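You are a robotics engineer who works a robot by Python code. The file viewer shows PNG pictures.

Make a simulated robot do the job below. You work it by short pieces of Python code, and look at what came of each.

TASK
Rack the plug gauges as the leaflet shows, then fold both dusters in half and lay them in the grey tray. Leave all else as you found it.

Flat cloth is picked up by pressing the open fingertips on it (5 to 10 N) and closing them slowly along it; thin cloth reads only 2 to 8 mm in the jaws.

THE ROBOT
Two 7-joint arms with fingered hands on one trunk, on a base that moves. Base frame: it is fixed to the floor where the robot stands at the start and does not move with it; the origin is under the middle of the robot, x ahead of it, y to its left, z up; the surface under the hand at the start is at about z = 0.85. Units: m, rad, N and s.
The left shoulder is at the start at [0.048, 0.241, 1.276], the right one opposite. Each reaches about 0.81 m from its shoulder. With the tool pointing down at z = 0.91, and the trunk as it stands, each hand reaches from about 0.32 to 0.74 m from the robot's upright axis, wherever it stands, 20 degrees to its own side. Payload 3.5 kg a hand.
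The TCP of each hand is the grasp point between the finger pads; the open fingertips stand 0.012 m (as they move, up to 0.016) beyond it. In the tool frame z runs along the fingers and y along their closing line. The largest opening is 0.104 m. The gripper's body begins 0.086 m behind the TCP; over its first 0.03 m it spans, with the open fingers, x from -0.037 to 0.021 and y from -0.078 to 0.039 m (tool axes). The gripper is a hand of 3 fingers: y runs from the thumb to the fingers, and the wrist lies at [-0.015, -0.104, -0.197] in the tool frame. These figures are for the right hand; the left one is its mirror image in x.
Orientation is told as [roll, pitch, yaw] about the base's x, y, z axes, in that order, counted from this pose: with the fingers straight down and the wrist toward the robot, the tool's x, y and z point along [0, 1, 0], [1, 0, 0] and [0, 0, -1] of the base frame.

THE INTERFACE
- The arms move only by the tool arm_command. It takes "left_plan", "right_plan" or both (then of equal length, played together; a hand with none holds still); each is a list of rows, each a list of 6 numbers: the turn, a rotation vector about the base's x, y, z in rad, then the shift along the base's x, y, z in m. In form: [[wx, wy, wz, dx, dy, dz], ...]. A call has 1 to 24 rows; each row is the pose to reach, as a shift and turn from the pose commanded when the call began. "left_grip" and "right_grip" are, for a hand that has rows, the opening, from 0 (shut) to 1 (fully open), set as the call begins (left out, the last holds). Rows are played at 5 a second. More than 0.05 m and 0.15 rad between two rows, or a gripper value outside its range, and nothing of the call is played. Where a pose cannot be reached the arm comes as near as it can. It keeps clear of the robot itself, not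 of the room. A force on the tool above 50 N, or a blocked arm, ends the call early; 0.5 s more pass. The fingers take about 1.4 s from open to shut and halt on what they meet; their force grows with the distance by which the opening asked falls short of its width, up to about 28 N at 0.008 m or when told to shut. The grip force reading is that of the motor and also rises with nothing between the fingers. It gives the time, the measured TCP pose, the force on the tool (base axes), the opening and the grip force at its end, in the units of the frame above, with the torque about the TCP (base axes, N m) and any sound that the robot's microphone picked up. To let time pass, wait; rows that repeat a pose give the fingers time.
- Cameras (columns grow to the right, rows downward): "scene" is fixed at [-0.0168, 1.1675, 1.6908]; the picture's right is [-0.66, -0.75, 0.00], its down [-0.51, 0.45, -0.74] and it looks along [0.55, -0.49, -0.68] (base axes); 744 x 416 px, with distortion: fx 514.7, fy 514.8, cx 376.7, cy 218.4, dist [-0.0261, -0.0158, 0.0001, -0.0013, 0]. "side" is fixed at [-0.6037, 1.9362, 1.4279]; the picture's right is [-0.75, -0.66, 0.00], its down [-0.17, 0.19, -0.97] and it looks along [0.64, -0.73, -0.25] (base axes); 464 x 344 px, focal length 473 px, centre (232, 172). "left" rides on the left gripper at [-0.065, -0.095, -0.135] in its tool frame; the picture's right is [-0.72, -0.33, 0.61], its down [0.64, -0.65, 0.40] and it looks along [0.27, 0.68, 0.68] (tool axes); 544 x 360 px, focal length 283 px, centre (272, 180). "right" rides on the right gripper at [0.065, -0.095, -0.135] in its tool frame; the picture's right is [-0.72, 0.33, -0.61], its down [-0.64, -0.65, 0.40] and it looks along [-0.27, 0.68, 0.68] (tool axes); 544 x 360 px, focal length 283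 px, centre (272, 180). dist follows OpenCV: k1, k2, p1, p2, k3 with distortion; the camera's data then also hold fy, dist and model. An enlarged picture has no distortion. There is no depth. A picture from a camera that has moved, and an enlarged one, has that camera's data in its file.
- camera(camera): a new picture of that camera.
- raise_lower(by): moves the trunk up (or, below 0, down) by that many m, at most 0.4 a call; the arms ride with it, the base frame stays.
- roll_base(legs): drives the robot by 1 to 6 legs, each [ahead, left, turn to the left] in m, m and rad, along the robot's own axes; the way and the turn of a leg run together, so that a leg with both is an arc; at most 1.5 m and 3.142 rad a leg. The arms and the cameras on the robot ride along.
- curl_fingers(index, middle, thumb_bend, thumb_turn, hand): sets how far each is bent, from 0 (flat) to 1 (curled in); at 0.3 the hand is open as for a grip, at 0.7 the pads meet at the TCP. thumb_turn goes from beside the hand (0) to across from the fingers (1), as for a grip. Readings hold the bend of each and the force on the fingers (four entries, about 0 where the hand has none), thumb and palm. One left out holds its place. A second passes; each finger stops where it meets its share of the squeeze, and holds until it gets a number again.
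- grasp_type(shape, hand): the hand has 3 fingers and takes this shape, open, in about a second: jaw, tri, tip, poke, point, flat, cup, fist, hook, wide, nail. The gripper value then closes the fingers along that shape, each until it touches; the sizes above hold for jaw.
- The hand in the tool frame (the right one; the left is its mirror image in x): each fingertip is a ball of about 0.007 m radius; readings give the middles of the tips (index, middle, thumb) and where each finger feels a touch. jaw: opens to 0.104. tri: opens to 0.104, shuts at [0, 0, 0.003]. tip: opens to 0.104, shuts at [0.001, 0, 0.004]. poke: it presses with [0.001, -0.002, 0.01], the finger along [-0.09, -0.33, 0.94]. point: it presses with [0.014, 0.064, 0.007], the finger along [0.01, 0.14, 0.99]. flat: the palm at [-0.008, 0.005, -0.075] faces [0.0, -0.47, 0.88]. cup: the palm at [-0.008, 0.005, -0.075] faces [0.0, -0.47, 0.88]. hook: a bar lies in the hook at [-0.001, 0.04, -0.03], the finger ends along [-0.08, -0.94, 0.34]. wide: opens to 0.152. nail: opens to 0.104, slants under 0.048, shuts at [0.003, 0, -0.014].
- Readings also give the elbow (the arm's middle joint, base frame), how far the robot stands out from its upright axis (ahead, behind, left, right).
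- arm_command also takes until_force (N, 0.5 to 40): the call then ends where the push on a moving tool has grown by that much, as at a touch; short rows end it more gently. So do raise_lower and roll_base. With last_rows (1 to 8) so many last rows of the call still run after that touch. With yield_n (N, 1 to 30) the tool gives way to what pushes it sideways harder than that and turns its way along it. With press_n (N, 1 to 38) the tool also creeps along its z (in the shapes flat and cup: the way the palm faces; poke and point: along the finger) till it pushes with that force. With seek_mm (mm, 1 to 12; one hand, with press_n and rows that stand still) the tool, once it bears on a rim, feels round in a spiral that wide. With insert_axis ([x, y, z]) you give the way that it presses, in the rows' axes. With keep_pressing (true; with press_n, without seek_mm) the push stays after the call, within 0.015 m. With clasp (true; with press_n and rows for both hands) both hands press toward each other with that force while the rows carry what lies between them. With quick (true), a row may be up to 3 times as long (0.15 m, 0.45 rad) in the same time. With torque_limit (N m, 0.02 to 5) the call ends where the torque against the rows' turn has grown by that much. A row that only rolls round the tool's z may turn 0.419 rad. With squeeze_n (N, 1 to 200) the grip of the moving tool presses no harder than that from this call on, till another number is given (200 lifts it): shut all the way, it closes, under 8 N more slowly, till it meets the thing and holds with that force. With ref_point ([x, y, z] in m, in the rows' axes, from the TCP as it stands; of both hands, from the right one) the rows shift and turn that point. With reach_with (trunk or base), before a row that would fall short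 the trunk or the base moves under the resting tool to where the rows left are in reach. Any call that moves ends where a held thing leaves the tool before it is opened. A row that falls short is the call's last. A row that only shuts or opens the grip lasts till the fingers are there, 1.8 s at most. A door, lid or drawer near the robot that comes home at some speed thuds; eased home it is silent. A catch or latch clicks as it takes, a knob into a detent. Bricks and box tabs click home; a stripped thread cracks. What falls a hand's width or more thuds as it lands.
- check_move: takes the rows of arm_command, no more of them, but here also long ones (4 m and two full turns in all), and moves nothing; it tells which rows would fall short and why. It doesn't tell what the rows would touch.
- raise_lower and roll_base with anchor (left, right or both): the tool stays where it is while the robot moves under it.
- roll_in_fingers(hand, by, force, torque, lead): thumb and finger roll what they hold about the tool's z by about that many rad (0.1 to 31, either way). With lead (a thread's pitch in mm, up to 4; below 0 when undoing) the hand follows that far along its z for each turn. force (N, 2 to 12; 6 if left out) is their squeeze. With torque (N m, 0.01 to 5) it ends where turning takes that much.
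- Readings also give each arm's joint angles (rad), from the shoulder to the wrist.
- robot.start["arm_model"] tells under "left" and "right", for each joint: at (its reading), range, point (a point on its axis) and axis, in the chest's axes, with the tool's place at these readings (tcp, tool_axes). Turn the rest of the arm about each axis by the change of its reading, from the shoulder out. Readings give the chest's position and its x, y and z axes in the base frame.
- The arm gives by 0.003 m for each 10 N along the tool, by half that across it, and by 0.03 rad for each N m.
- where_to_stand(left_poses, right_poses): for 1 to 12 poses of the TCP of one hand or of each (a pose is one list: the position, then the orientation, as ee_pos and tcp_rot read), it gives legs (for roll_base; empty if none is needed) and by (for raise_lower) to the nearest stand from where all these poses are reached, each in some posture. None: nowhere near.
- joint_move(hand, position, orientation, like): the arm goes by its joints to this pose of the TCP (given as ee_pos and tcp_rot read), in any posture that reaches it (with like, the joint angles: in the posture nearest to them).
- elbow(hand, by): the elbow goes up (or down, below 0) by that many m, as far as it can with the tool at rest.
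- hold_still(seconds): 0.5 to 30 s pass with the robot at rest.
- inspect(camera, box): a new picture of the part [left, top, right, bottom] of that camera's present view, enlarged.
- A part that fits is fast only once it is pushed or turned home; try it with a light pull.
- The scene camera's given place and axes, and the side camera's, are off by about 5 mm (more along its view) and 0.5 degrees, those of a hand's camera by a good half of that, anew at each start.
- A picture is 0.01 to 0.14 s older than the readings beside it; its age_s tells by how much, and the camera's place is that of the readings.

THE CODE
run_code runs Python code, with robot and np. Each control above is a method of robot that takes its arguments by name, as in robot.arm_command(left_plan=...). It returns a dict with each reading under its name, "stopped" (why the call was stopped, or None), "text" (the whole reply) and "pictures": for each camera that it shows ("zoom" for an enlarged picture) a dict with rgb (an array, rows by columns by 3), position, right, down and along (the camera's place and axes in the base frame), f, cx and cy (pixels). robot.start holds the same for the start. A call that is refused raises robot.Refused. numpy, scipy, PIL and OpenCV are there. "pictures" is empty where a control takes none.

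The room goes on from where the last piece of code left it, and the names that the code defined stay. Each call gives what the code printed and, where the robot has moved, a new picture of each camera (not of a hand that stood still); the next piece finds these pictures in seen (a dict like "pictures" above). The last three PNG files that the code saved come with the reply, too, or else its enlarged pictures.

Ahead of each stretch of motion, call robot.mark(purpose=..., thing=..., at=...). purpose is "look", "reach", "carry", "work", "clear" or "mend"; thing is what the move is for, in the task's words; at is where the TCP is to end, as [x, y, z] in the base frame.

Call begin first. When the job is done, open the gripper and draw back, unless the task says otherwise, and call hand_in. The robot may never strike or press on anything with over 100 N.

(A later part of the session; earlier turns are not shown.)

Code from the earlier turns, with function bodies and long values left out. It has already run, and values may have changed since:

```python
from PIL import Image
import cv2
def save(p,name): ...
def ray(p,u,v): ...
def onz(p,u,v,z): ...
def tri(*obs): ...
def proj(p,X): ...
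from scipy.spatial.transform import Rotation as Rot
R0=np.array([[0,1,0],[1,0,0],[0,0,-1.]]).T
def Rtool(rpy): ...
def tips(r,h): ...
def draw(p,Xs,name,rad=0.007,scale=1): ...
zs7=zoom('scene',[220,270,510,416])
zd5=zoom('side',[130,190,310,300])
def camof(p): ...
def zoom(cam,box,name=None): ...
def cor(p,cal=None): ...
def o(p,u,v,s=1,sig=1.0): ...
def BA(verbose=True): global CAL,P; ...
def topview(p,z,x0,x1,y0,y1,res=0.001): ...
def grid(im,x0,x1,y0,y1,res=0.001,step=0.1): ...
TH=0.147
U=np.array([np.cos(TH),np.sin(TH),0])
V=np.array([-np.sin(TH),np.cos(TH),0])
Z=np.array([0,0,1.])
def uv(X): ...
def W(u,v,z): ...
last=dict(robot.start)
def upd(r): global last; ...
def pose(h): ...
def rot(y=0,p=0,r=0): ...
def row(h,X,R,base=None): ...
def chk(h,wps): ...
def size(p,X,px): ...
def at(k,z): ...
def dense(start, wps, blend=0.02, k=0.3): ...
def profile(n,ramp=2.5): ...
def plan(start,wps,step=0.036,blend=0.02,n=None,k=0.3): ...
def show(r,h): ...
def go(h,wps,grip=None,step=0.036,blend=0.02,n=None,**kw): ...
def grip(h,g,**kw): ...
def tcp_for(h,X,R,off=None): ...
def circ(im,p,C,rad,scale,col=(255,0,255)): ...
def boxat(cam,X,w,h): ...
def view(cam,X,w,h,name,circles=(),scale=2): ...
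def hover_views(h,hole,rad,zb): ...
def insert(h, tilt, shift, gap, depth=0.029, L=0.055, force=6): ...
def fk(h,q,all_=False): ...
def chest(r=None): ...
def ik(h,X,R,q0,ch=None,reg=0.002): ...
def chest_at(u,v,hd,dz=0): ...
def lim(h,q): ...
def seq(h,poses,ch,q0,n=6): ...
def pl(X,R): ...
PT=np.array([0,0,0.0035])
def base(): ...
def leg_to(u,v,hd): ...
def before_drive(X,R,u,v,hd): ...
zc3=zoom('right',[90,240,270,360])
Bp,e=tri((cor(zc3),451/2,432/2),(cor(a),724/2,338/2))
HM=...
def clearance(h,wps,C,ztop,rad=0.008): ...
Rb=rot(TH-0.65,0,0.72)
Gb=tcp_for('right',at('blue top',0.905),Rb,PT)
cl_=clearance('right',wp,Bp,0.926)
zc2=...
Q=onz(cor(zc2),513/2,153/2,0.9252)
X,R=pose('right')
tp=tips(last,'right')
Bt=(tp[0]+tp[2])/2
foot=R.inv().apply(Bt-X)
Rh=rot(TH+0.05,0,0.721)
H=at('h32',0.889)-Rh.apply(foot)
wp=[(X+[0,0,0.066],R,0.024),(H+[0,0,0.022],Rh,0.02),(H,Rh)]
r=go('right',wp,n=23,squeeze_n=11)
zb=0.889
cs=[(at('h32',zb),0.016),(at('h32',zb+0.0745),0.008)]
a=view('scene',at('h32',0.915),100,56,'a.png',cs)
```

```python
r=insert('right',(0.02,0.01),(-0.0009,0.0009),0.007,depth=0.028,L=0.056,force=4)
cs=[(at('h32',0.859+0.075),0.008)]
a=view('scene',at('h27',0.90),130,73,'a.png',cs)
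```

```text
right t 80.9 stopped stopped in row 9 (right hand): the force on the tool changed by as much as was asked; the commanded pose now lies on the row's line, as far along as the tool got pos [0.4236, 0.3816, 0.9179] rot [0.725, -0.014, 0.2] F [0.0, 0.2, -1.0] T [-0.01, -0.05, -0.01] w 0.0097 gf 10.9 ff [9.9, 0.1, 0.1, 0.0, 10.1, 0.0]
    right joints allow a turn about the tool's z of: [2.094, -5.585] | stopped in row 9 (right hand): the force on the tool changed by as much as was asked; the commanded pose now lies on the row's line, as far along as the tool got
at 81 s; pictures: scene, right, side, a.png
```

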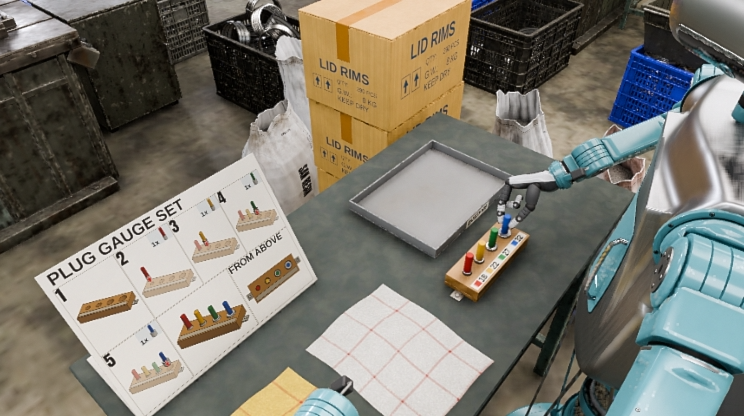

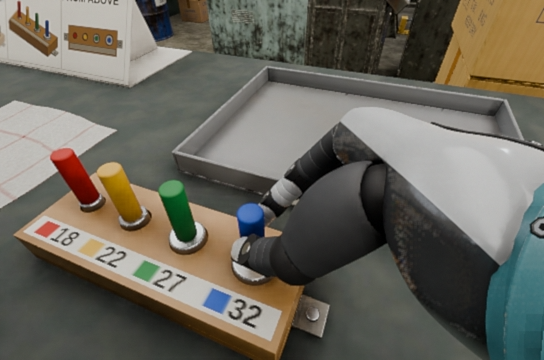

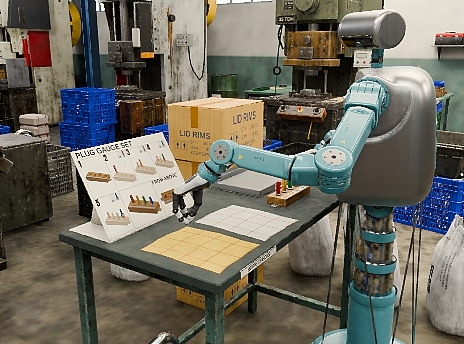

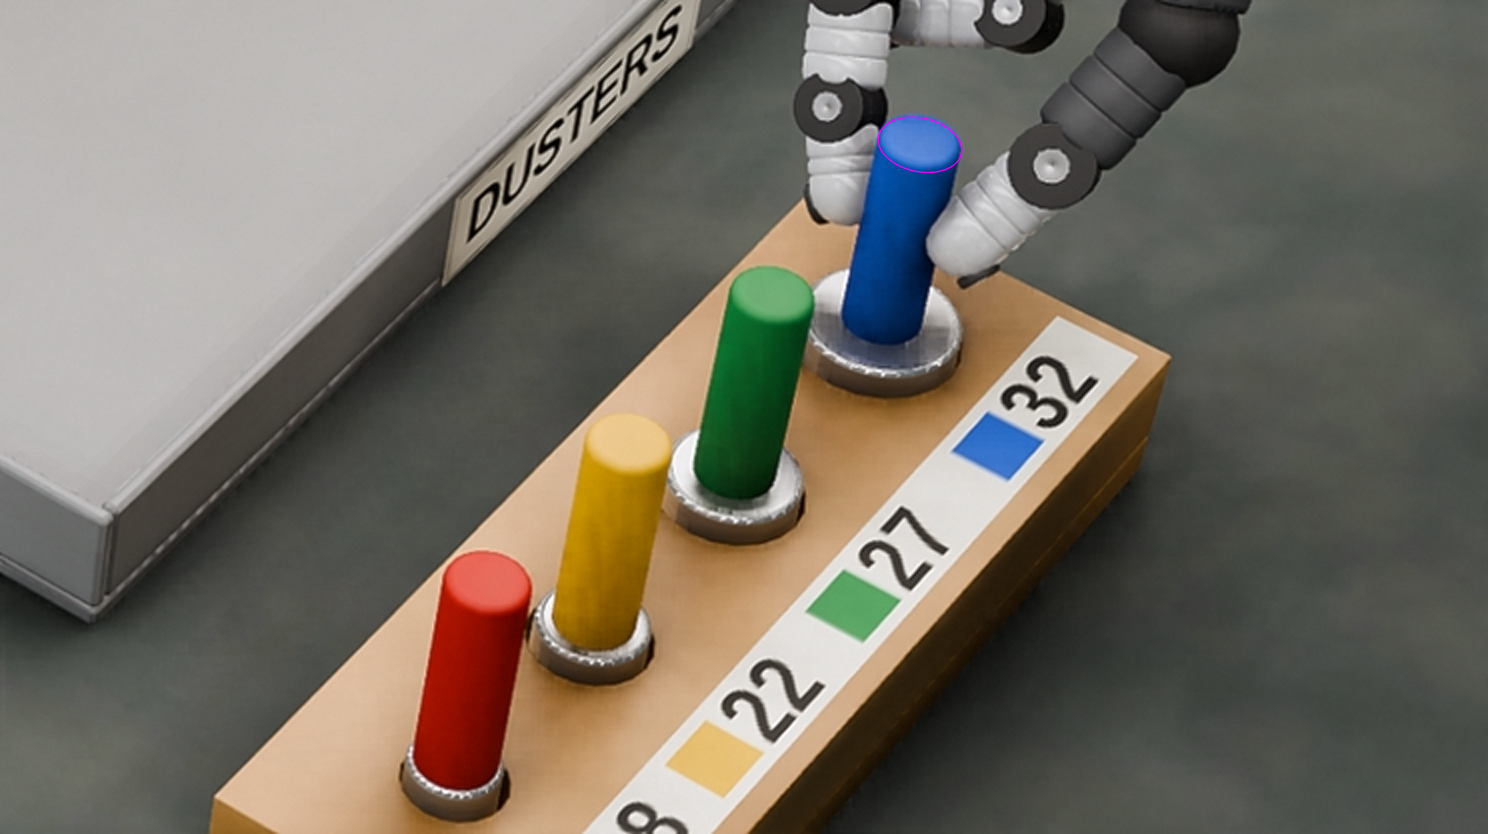

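```python
c=cor(zd5)
for n,u,v in [('w NL',1046,486),('y NR',1009,516),('y NL',694,740),('y FL',81,551)]: P[n]=onz(c,u/3,v/3,0.8518)
def midline(k):
    Rm=(P[k+' FR']+P[k+' NR'])/2;Lm=(P[k+' FL']+P[k+' NL'])/2;d=Lm-Rm;d[2]=0;w=np.linalg.norm(d);return (Rm+Lm)/2,np.arctan2(d[1],d[0])-np.pi/2,w
for k in 'wy':
    print([uv(P[k+' '+n])[:2] for n in('FR','FL','NR','NL')]);C_,ya_,w_=midline(k);print(uv(C_),ya_-TH,w_)
def pair(C,yaw,pitch=0,half=0.089,toe=0.14,roll=0.06):
    Q=rot(yaw)*rot(0,pitch);out={}
    for h,s in(('left',1),('right',-1)):
        out[h]=(np.array(C)+rot(yaw).apply([0,s*half,0]),Q*rot(-s*toe,0,-s*roll))
    return out
Cw,yw_,ww=midline('w')
q0={h:last[h+'_joint angles'] for h in('left','right')};q0['right']=robot.start['right_joint angles']
for st_ in [(0.03,0.70,-0.03),(0.0,0.66,-0.03),(0.03,0.62,0)]:
    ch=chest_at(*st_)
    for h in('left','right'):
        ps=[pair(np.r_[Cw[:2],z],yw_,p)[h] for z,p in((0.975,0),(0.862,0),(0.97,-0.1),(1.07,-0.35))]
        res=seq(h,ps,ch,q0[h],3);print(st_,h,[float(round(r[0],3)) for r in res],res[1][1].round(2),res[3][1].round(2))
for st_ in [(0.06,0.30,0),(0.1,0.32,0),(0.1,0.40,0)]:
    ch=chest_at(*st_)
    for h in('left','right'):
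        ps=[pair(W(u,0.285,z),TH,p)[h] for u,z,p in((0.6,1.07,-0.35),(0.80,1.0,-0.3),(0.685,0.868,-0.35),(0.56,1.02,-0.1),(0.58,0.975,0),(0.70,0.878,0.3))]
        res=seq(h,ps,ch,q0[h],3);print(st_,h,[float(round(r[0],3)) for r in res],res[2][1].round(2),res[5][1].round(2))
pp=pair(np.r_[Cw[:2],0.862],yw_);print(robot.where_to_stand(left_poses=[pl(*pp['left'])],right_poses=[pl(*pp['right'])])['text'])
```

```text
[array([0.6059, 0.5895]), array([0.6144, 0.8119]), array([0.3252, 0.6029]), array([0.3344, 0.8236])]
[0.47   0.707  0.8518] -0.03990793197147077 0.22172715268588614
[array([0.6127, 0.8578]), array([0.6124, 1.0783]), array([0.3322, 0.8571]), array([0.3291, 1.0788])]
[0.4716 0.968  0.8518] 0.00761687820341031 0.22108793684036365
(0.03, 0.7, -0.03) left [0.0, 0.0, 0.0, 0.0] [ 0.34  0.42 -0.73  1.94  0.14 -1.29  0.7 ] [ 0.55  0.41 -0.68  2.44  0.06 -1.7   0.7 ]
(0.03, 0.7, -0.03) right [0.0, 0.0, 0.0, 0.0] [ 0.52  0.42 -0.99  1.89  0.13 -1.33  0.96] [ 0.75  0.41 -0.94  2.38  0.04 -1.77  0.94]
(0.0, 0.66, -0.03) left [0.0, 0.0, 0.0, 0.0] [ 0.37  0.47 -0.63  1.87  0.26 -1.22  0.6 ] [ 0.53  0.52 -0.54  2.38  0.21 -1.57  0.66]
(0.0, 0.66, -0.03) right [0.0, 0.0, 0.0, 0.0] [ 0.61  0.28 -1.02  1.72  0.12 -1.32  0.96] [ 0.82  0.28 -0.99  2.2   0.01 -1.73  0.94]
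(0.03, 0.62, 0) left [0.0, 0.0, 0.0, 0.001] [ 0.27  0.56 -0.57  1.97  0.31 -1.19  0.56] [ 0.43  0.63 -0.44  2.48  0.31 -1.52  0.65]
(0.03, 0.62, 0) right [0.0, 0.0, 0.0, 0.0] [ 0.59  0.24 -1.1   1.77  0.04 -1.4   1.06] [ 0.83  0.18 -1.09  2.23 -0.08 -1.87  1.  ]
(0.06, 0.3, 0) left [0.0, 0.0, 0.0, 0.0, 0.0, 0.009] [ 0.62  0.12 -0.67  1.25 -0.12 -0.74  0.66] [ 1.23 -0.17 -0.48  0.2   0.42 -0.96  0.15]
(0.06, 0.3, 0) right [0.0, 0.0, 0.0, 0.0, 0.0, 0.005] [ 0.68  0.27 -0.83  1.29 -0.03 -0.73  0.8 ] [ 1.25 -0.1  -0.69  0.21  0.66 -0.97  0.12]
(0.1, 0.32, 0) left [0.0, 0.0, 0.0, 0.0, 0.0, 0.0] [ 0.53  0.15 -0.74  1.42 -0.2  -0.85  0.76] [ 1.   -0.09 -0.55  0.72  0.37 -1.22  0.32]
(0.1, 0.32, 0) right [0.0, 0.0, 0.0, 0.0, 0.0, 0.0] [ 0.57  0.39 -0.83  1.51 -0.05 -0.8   0.85] [ 1.    0.15 -0.75  0.88  0.64 -1.23  0.34]
(0.1, 0.4, 0) left [0.0, 0.0, 0.0, 0.0, 0.0, 0.005] [ 0.63 -0.03 -0.87  1.22 -0.33 -0.88  0.92] [ 1.21 -0.34 -0.53  0.21  0.32 -0.98  0.37]
(0.1, 0.4, 0) right [0.0, 0.0, 0.0, 0.0, 0.0, 0.0] [ 0.49  0.53 -0.68  1.55  0.12 -0.69  0.67] [ 0.97  0.31 -0.72  0.93  0.74 -1.23  0.22]
legs: []
by: -0.1
at 81 s; pictures: scene, side
```

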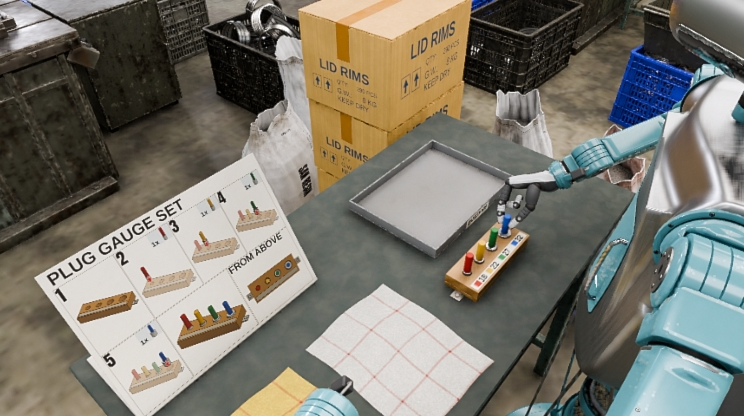

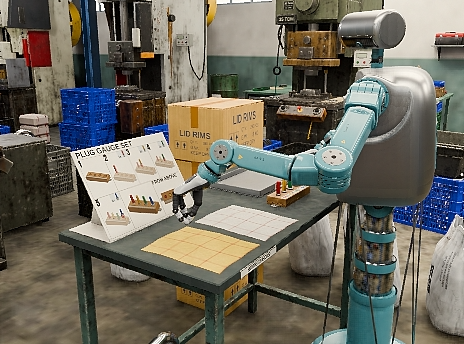

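```python
def plan2(wl,wr,step=0.036,n=None,blend=0.02):
    if n is None: n=max(len(plan(pose('left'),wl,step,blend)),len(plan(pose('right'),wr,step,blend)))
    return plan(pose('left'),wl,step,blend,n),plan(pose('right'),wr,step,blend,n)
def both(L,R_,**kw):
    r=upd(robot.arm_command(left_plan=L,right_plan=R_,**kw));show(r,'left');show(r,'right');return r
def chk2(L,R_): return ' | '.join(l for l in robot.check_move(left_plan=L,right_plan=R_)['text'].split('\n') if 'fingertips' not in l)
stW=(0.02,0.69,-0.03)
pp=pair(np.r_[Cw[:2],0.985],yw_)
pl_=before_drive(*pp['left'],*stW);pr_=before_drive(*pp['right'],*stW);print(uv(pl_[0]),uv(pr_[0]))
X,R=pose('right');XL,RL=pose('left')
wr=[(X+[0,0,0.066]-0.008*V,R,0.02),pr_];wl=[pl_]
L,R_=plan2(wl,wr,step=0.042);print(len(L),chk2(L,R_))
print([round(clearance('right',wr,P[k],0.935),4) for k in('h32','h27','h22','h18')],[round(clearance('left',wl,P[k],0.935),4) for k in('h18',)])
pp=pair(np.r_[Cw[:2],0.862],yw_)
a_=before_drive(*pp['left'],*stW);b_=before_drive(*pp['right'],*stW)
print(chk2([row('left',*pl_),row('left',*a_)],[row('right',*pr_),row('right',*b_)]))
print(leg_to(*stW))
```

```text
[0.5301 0.6132 0.985 ] [0.5629 0.4382 0.985 ]
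13 every row is in reach
[np.float64(0.0066), np.float64(0.0371), np.float64(0.0519), np.float64(0.0735)] [np.float64(0.1323)]
every row is in reach
[-0.06833022181360357, 0.28845479202088736, -0.22500000000000003]
at 81 s; pictures: scene, side
```

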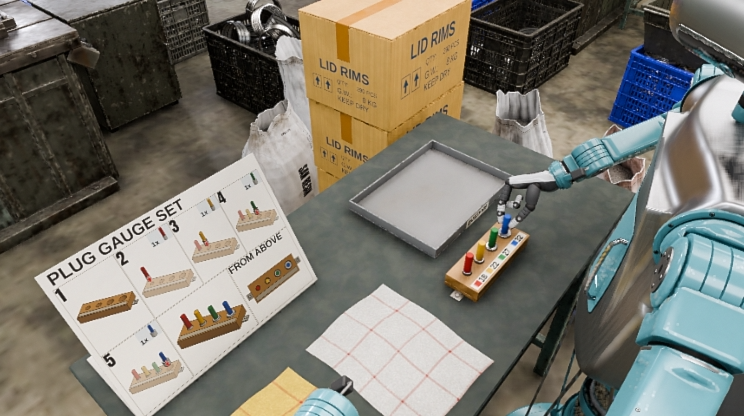

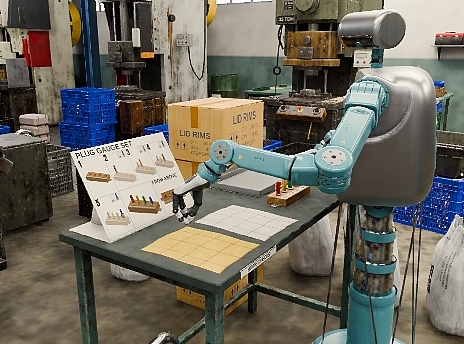

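```python
robot.mark(purpose='clear',thing='blue plug gauge',at=list(map(float,wr[0][0])))
r=grip('right',0.44)
robot.mark(purpose='reach',thing='white duster',at=list(map(float,pp['right'][0])))
L,R_=plan2(wl,wr,step=0.042)
r=both(L,R_,left_grip=0.5)
r=upd(robot.roll_base(legs=[leg_to(*stW)]));print(r['stopped'],uv(base()[0]),base()[1]-TH,uv(pose('right')[0]),uv(pose('left')[0]))
r=upd(robot.grasp_type(shape='jaw',hand='right'));show(r,'right')
```

```text
right t 82.5 stopped None pos [0.4237, 0.3815, 0.9179] rot [0.725, -0.014, 0.2] F [0.2, -0.1, -0.4] T [0.04, -0.02, -0.04] w 0.0453 gf 0.0 ff [0.0, 0.0, 0.0, 0.0, 0.0, 0.1]
    right joints allow a turn about the tool's z of: [2.094, -5.585]
left t 85.5 stopped None pos [0.4354, 0.6832, 0.9857] rot [-0.061, -0.003, 0.189] F [-0.8, -0.5, 0.0] T [0.01, 0.02, 0.01] w 0.0515 gf 0.0 ff [0.0, 0.0, 0.0, 0.0, 0.0, 0.1]
    left joints allow a turn about the tool's z of: [3.84, -0.524] | right joints allow a turn about the tool's z of: [0.524, -3.84]
right t 85.5 stopped None pos [0.4911, 0.5162, 0.9855] rot [0.055, -0.003, 0.471] F [-0.7, 0.2, 0.1] T [0.01, 0.02, 0.01] w 0.0458 gf 0.1 ff [0.1, 0.1, 0.0, 0.0, 0.0, 0.1]
    left joints allow a turn about the tool's z of: [3.84, -0.524] | right joints allow a turn about the tool's z of: [0.524, -3.84]
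None [0.0191 0.6899 0.    ] -0.030999999999999986 [0.4674 0.6167 0.9857] [0.4749 0.7942 0.9852]
right t 89.1 stopped None pos [0.3721, 0.6785, 0.9857] rot [0.059, -0.003, 0.246] F [0.7, 1.0, -0.5] T [0.01, -0.02, -0.02] w 0.0956 gf 0.0 ff [0.0, 0.0, 0.1, 0.0, 0.0, 0.0]
at 89 s; pictures: scene, right, left, side
```

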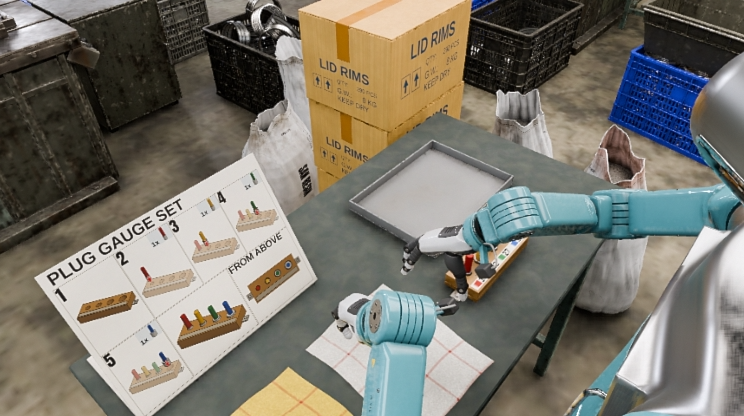

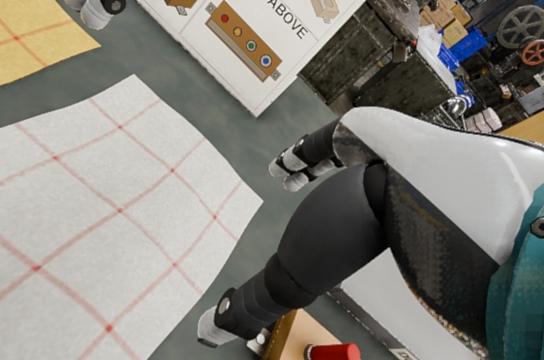

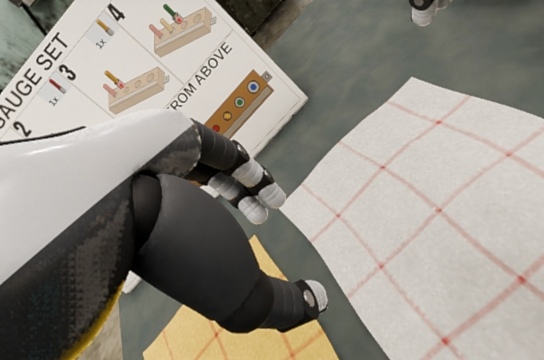

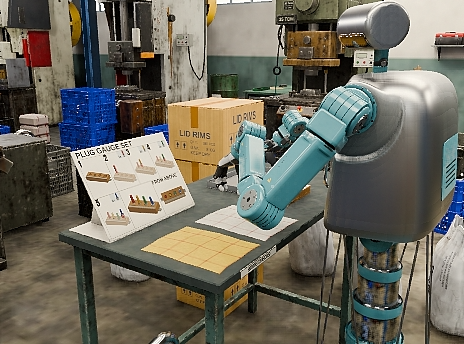

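```python
def topuv(p,z,u0,u1,v0,v1,res=0.0005):
    p=cor(p);us=np.arange(u1,u0,-res);vs=np.arange(v1,v0,-res)
    A,B=np.meshgrid(us,vs,indexing='ij');D=A[...,None]*U+B[...,None]*V+z*Z-p['position']
    w=D@p['along'];x=D@p['right']/w;y=D@p['down']/w
    if 'dist' in p:
        k1,k2,p1,p2,k3=p['dist'];r2=x*x+y*y;k=1+k1*r2+k2*r2*r2
        x,y=x*k+2*p1*x*y+p2*(r2+2*x*x),y*k+p1*(r2+2*y*y)+2*p2*x*y
    u=p['cx']+p['f']*x-.5;v=p['cy']+p.get('fy',p['f'])*y-.5;u[w<0.01]=-10
    return cv2.remap(np.ascontiguousarray(p['rgb']).astype(np.uint8),u.astype(np.float32),v.astype(np.float32),cv2.INTER_CUBIC)
def topimg(p,z,B,marks=(),res=0.0005,step=0.05):
    im=grid(topuv(p,z,*B,res),*B,res,step)
    for M in marks:
        q=uv(np.array(M));cv2.circle(im,(int((B[3]-q[1])/res),int((B[1]-q[0])/res)),int(0.007/res),(255,0,255),1)
    return im
def tipsat(h,X,R,w=0.032):
    s=1 if h=='right' else -1;return [X+R.apply(R0@np.array(t)) for t in((.006*s,w,.004),(-.011*s,w,.004),(0,-w,.003))]
for c_ in seen: seen[c_]['cam']=c_
B=(0.29,0.65,0.56,0.86);pp=pair(np.r_[Cw[:2],0.862],yw_);mk=tipsat('left',*pp['left'])+tipsat('right',*pp['right'])
Image.fromarray(np.hstack([topimg(zs7,0.8518,B,mk),topimg(seen['right'],0.8518,B,mk),topimg(seen['left'],0.8518,B,mk)])).save('a.png')
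```

```text
at 89 s; pictures: a.png
```

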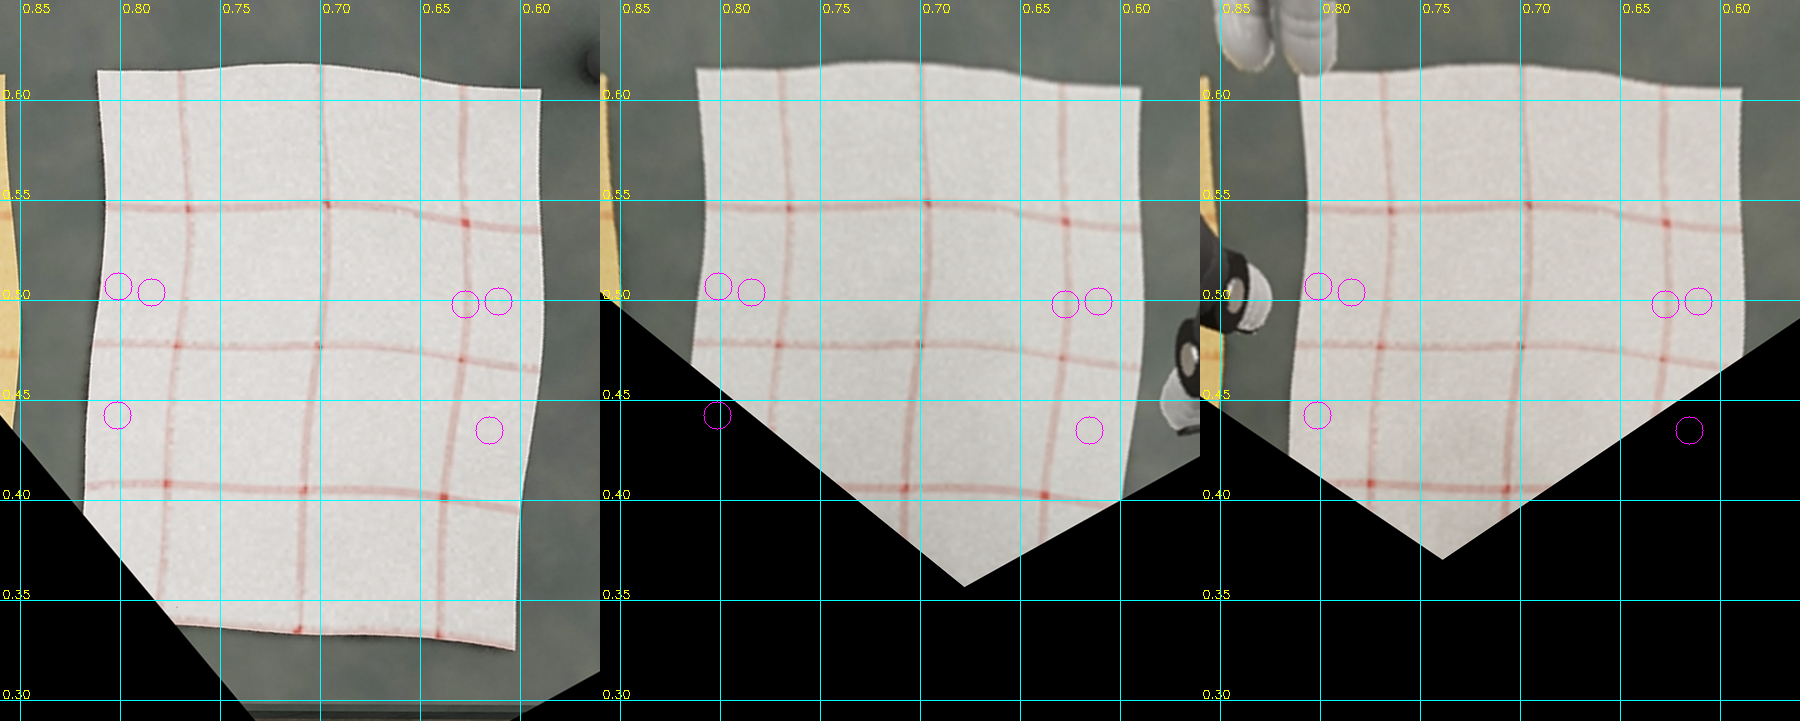

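```python
Cw=W(0.4725,0.701,0.8518);yw_=TH-0.051
pp=pair(np.r_[Cw[:2],0.868],yw_,-0.015,half=0.088)
robot.mark(purpose='reach',thing='white duster',at=list(map(float,pp['right'][0])))
L,R_=plan2([pp['left']],[pp['right']],step=0.026);print(chk2(L,R_))
r=both(L,R_,left_grip=0.5,right_grip=0.5)
robot.mark(purpose='work',thing='white duster',at=list(map(float,pp['right'][0]-[0,0,0.005])))
Z6=[0.0]*6
r=both([Z6]*5,[Z6]*5,press_n=7)
print(tips(r,'left'),tips(r,'right'))
zl_=view('left',pose('left')[0],240,160,'a.png');zr_=view('right',pose('right')[0],240,160,'b.png')
```

```text
every row is in reach
left t 91.1 stopped None pos [0.3561, 0.8511, 0.868] rot [-0.06, -0.013, -0.044] F [0.1, -0.1, 0.3] T [-0.03, -0.01, -0.04] w 0.0515 gf 0.0 ff [0.0, 0.0, 0.0, 0.0, 0.1, 0.0]
    left joints allow a turn about the tool's z of: [3.665, -1.396] | right joints allow a turn about the tool's z of: [1.222, -3.665]
right t 91.1 stopped None pos [0.3722, 0.6742, 0.8672] rot [0.057, -0.014, 0.238] F [-0.1, 0.7, 0.0] T [0.0, 0.01, 0.01] w 0.0519 gf 0.1 ff [0.0, 0.1, 0.0, 0.0, 0.0, 0.0]
    left joints allow a turn about the tool's z of: [3.665, -1.396] | right joints allow a turn about the tool's z of: [1.222, -3.665]
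left t 92.7 stopped None pos [0.3555, 0.8495, 0.8627] rot [-0.06, -0.013, -0.042] F [-0.9, 1.7, 7.3] T [0.07, 0.14, 0.01] w 0.0524 gf 0.0 ff [0.1, 0.1, 0.0, 0.0, 0.0, 0.0]
    left joints allow a turn about the tool's z of: [3.491, -1.396] | right joints allow a turn about the tool's z of: [1.396, -3.491]
right t 92.7 stopped None pos [0.3729, 0.6743, 0.8633] rot [0.057, -0.012, 0.237] F [0.4, -1.0, 7.6] T [-0.05, 0.19, 0.04] w 0.0524 gf 0.1 ff [0.0, 0.0, 0.0, 0.0, 0.0, 0.0]
    left joints allow a turn about the tool's z of: [3.491, -1.396] | right joints allow a turn about the tool's z of: [1.396, -3.491]
[[0.3875 0.8419 0.8597]
 [0.3884 0.8589 0.8587]
 [0.3204 0.8517 0.8596]] [[0.4041 0.6871 0.8601]
 [0.4077 0.6721 0.8587]
 [0.3396 0.6662 0.8601]]
at 93 s; pictures: scene, right, left, side, a.png, b.png
```

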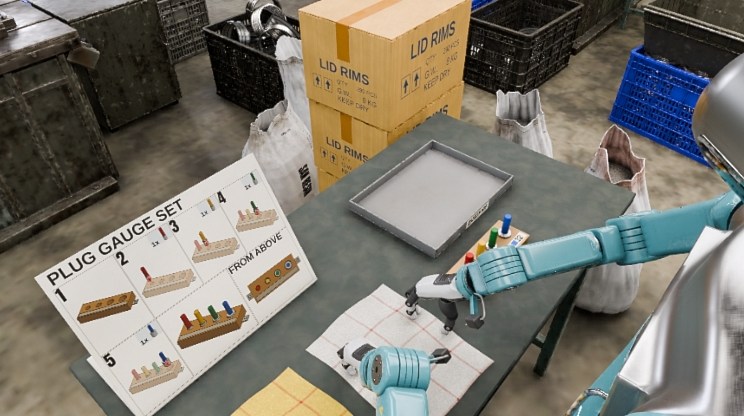

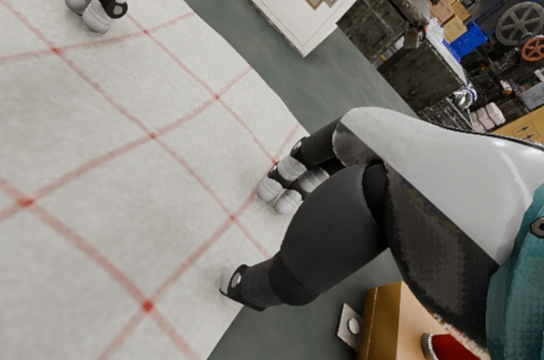

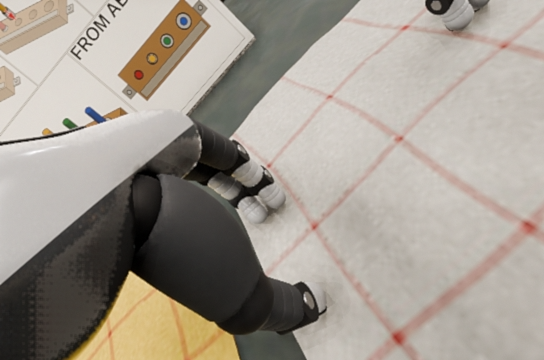

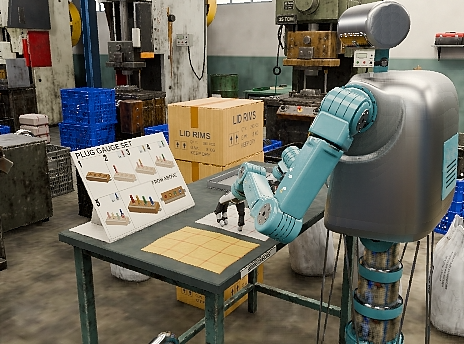

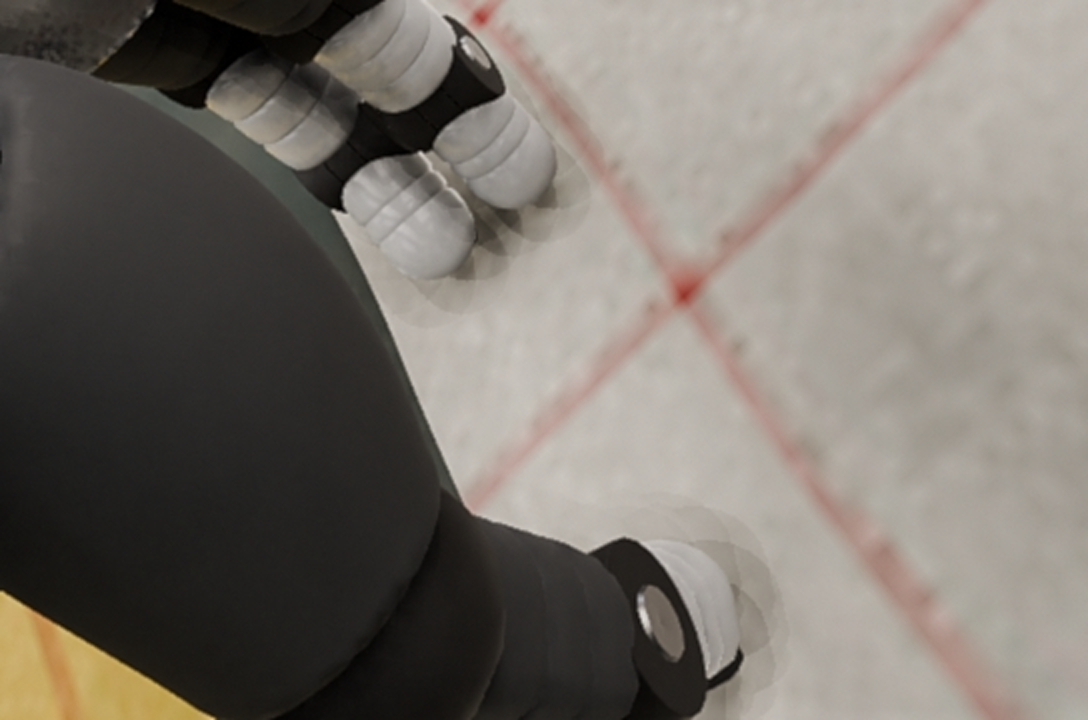

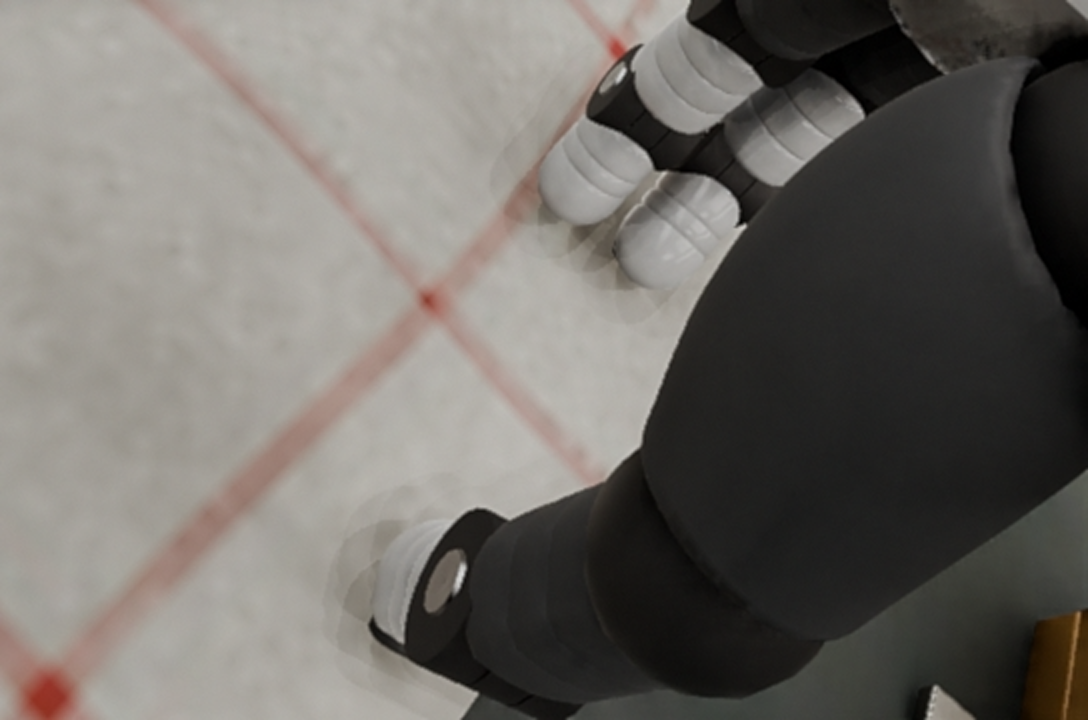

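```python
w=list(map(float,rot(yw_).apply([0,0.028,0])))+[0.,0.,0.]
r=both([w]*3,[w]*3,press_n=7)
TL_,TR_=r['left_wrist_torque'][1],r['right_wrist_torque'][1]
if max(abs(TL_),abs(TR_))<0.13:
    r=both([Z6]*12,[Z6]*12,press_n=7,left_grip=0.0,right_grip=0.0,squeeze_n=7.5)
    print(r['left_fingertips'],r['right_fingertips'])
zl_=view('left',pose('left')[0],300,200,'a.png');zr_=view('right',pose('right')[0],300,200,'b.png');s_=view('scene',Cw,230,130,'c.png')
```

```text
left t 93.8 stopped None pos [0.3558, 0.8498, 0.8629] rot [-0.061, -0.001, -0.047] F [-1.8, 0.0, 7.5] T [0.06, -0.21, -0.05] w 0.0513 gf 0.1 ff [0.1, 0.0, 0.0, 0.1, 0.0, 0.0]
    left joints allow a turn about the tool's z of: [3.491, -1.396] | right joints allow a turn about the tool's z of: [1.396, -2.793]
right t 93.8 stopped None pos [0.3732, 0.6744, 0.8636] rot [0.059, 0.002, 0.236] F [0.7, 0.2, 7.1] T [-0.06, -0.23, 0.01] w 0.0514 gf 0.0 ff [0.0, 0.0, 0.0, 0.0, 0.1, 0.1]
    left joints allow a turn about the tool's z of: [3.491, -1.396] | right joints allow a turn about the tool's z of: [1.396, -2.793]
at 94 s; pictures: scene, side, a.png, b.png, c.png
```

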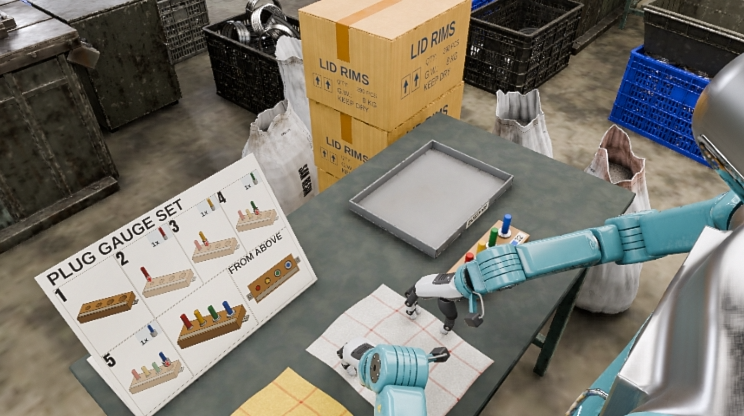

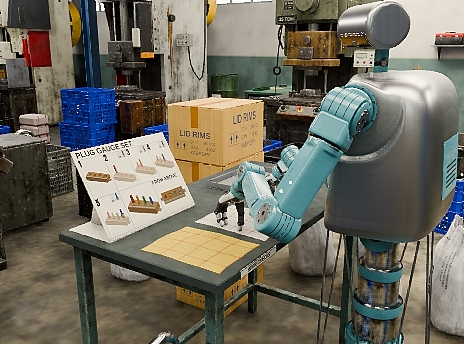

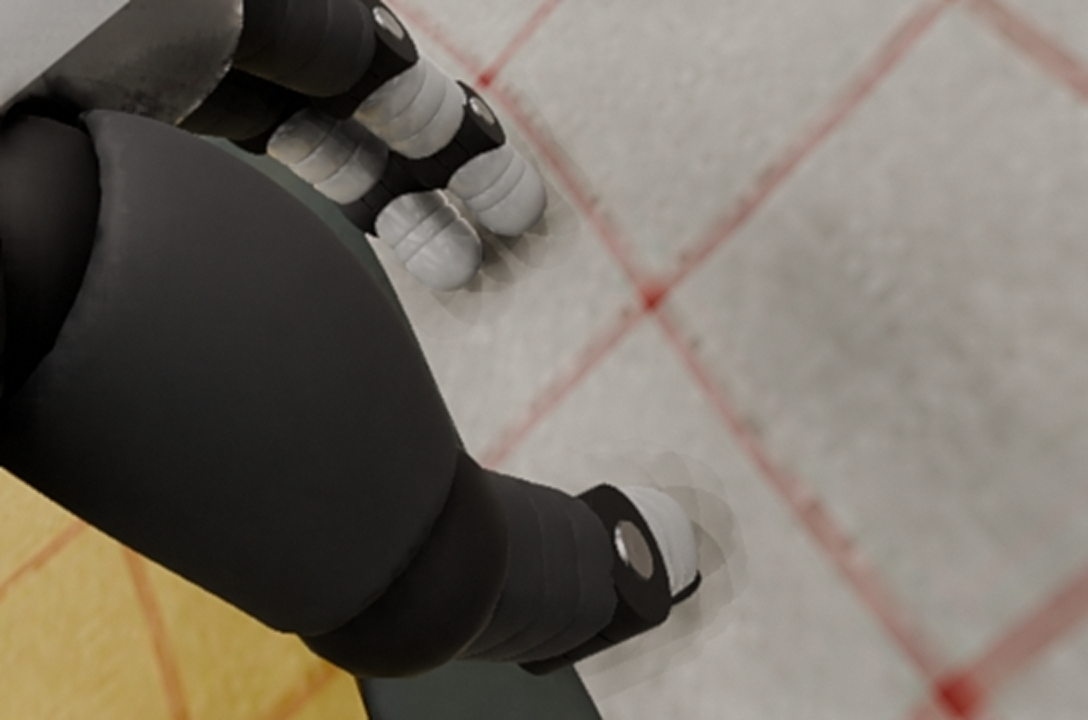

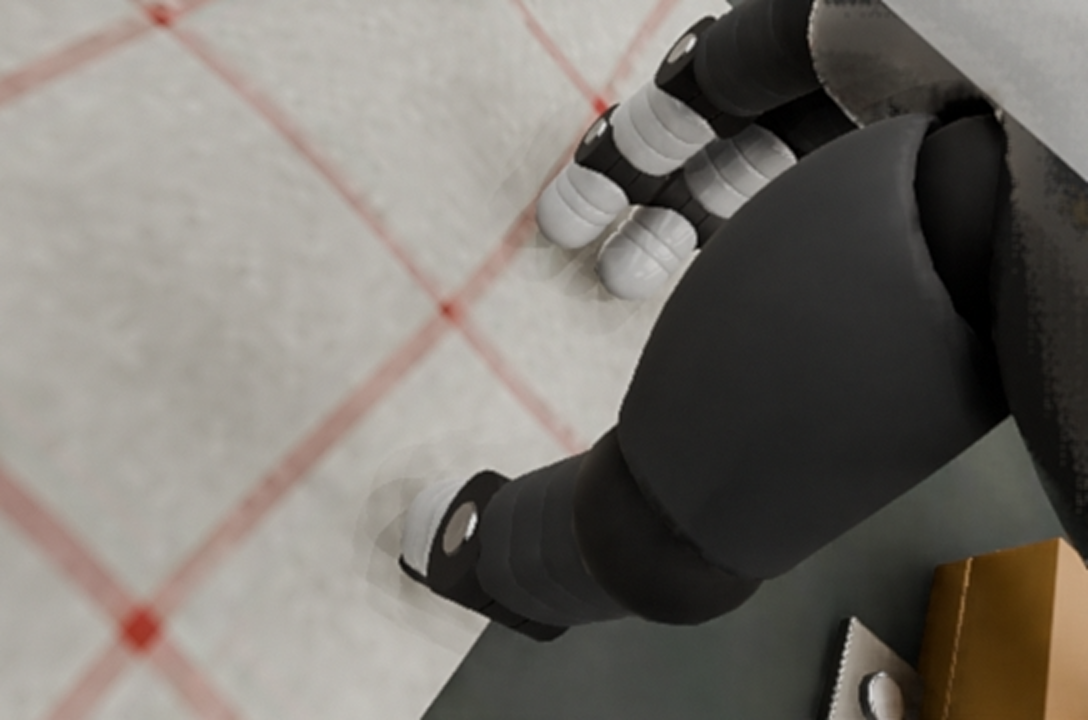

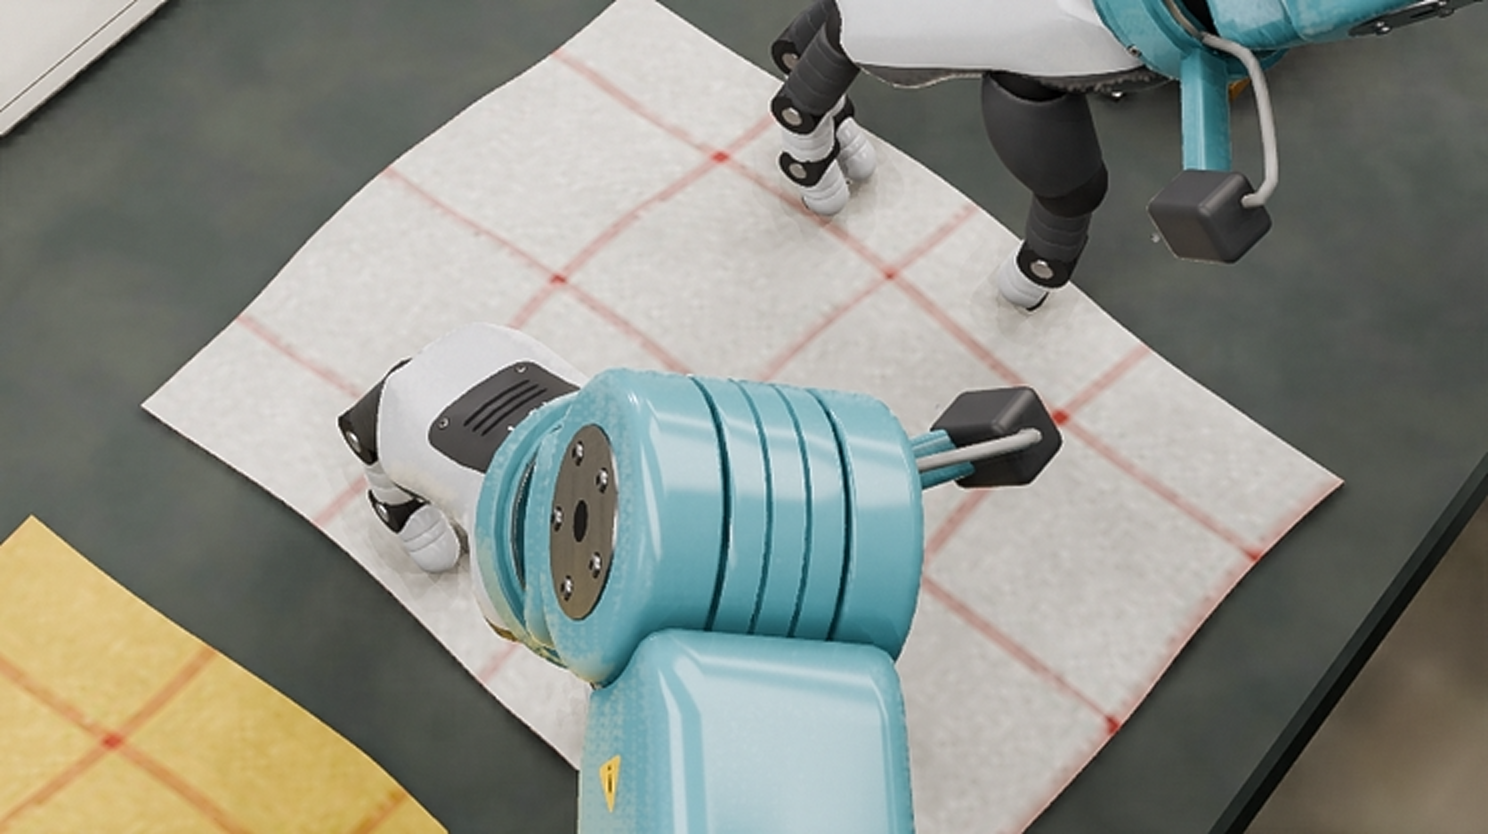

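```python
w=list(map(float,rot(yw_).apply([0,-0.015,0])))+[0.,0.,0.]
r=both([w]*12,[w]*12,press_n=7,left_grip=0.0,right_grip=0.0,squeeze_n=7.5)
print(r['left_fingertips'],r['right_fingertips'])
zl_=view('left',pose('left')[0],300,200,'a.png');zr_=view('right',pose('right')[0],300,200,'b.png');s_=view('scene',Cw,230,130,'c.png')
```

```text
left t 96.8 stopped None pos [0.3569, 0.8494, 0.8622] rot [-0.06, -0.013, -0.047] F [2.2, 0.2, 7.1] T [0.07, -0.14, 0.0] w 0.02 gf 7.4 ff [0.0, 0.1, 0.0, 0.0, 0.0, 0.1]
    left joints allow a turn about the tool's z of: [3.491, -1.396] | right joints allow a turn about the tool's z of: [1.396, -2.967]
right t 96.8 stopped None pos [0.3748, 0.6747, 0.8619] rot [0.059, -0.009, 0.237] F [2.7, 1.9, 6.4] T [-0.03, -0.26, 0.03] w 0.0161 gf 7.3 ff [0.0, 0.0, 0.1, 0.0, 0.0, 0.1]
    left joints allow a turn about the tool's z of: [3.491, -1.396] | right joints allow a turn about the tool's z of: [1.396, -2.967]
[[-0.0058, -0.0021, 0.0022], [0.0108, 0.0299, 0.0033], [0.0002, -0.0127, 0.0009]] [[0.0059, -0.0022, 0.0031], [-0.0109, 0.031, 0.0031], [-0.0003, -0.0121, 0.0015]]
at 97 s; pictures: scene, right, left, side, a.png, b.png, c.png
```

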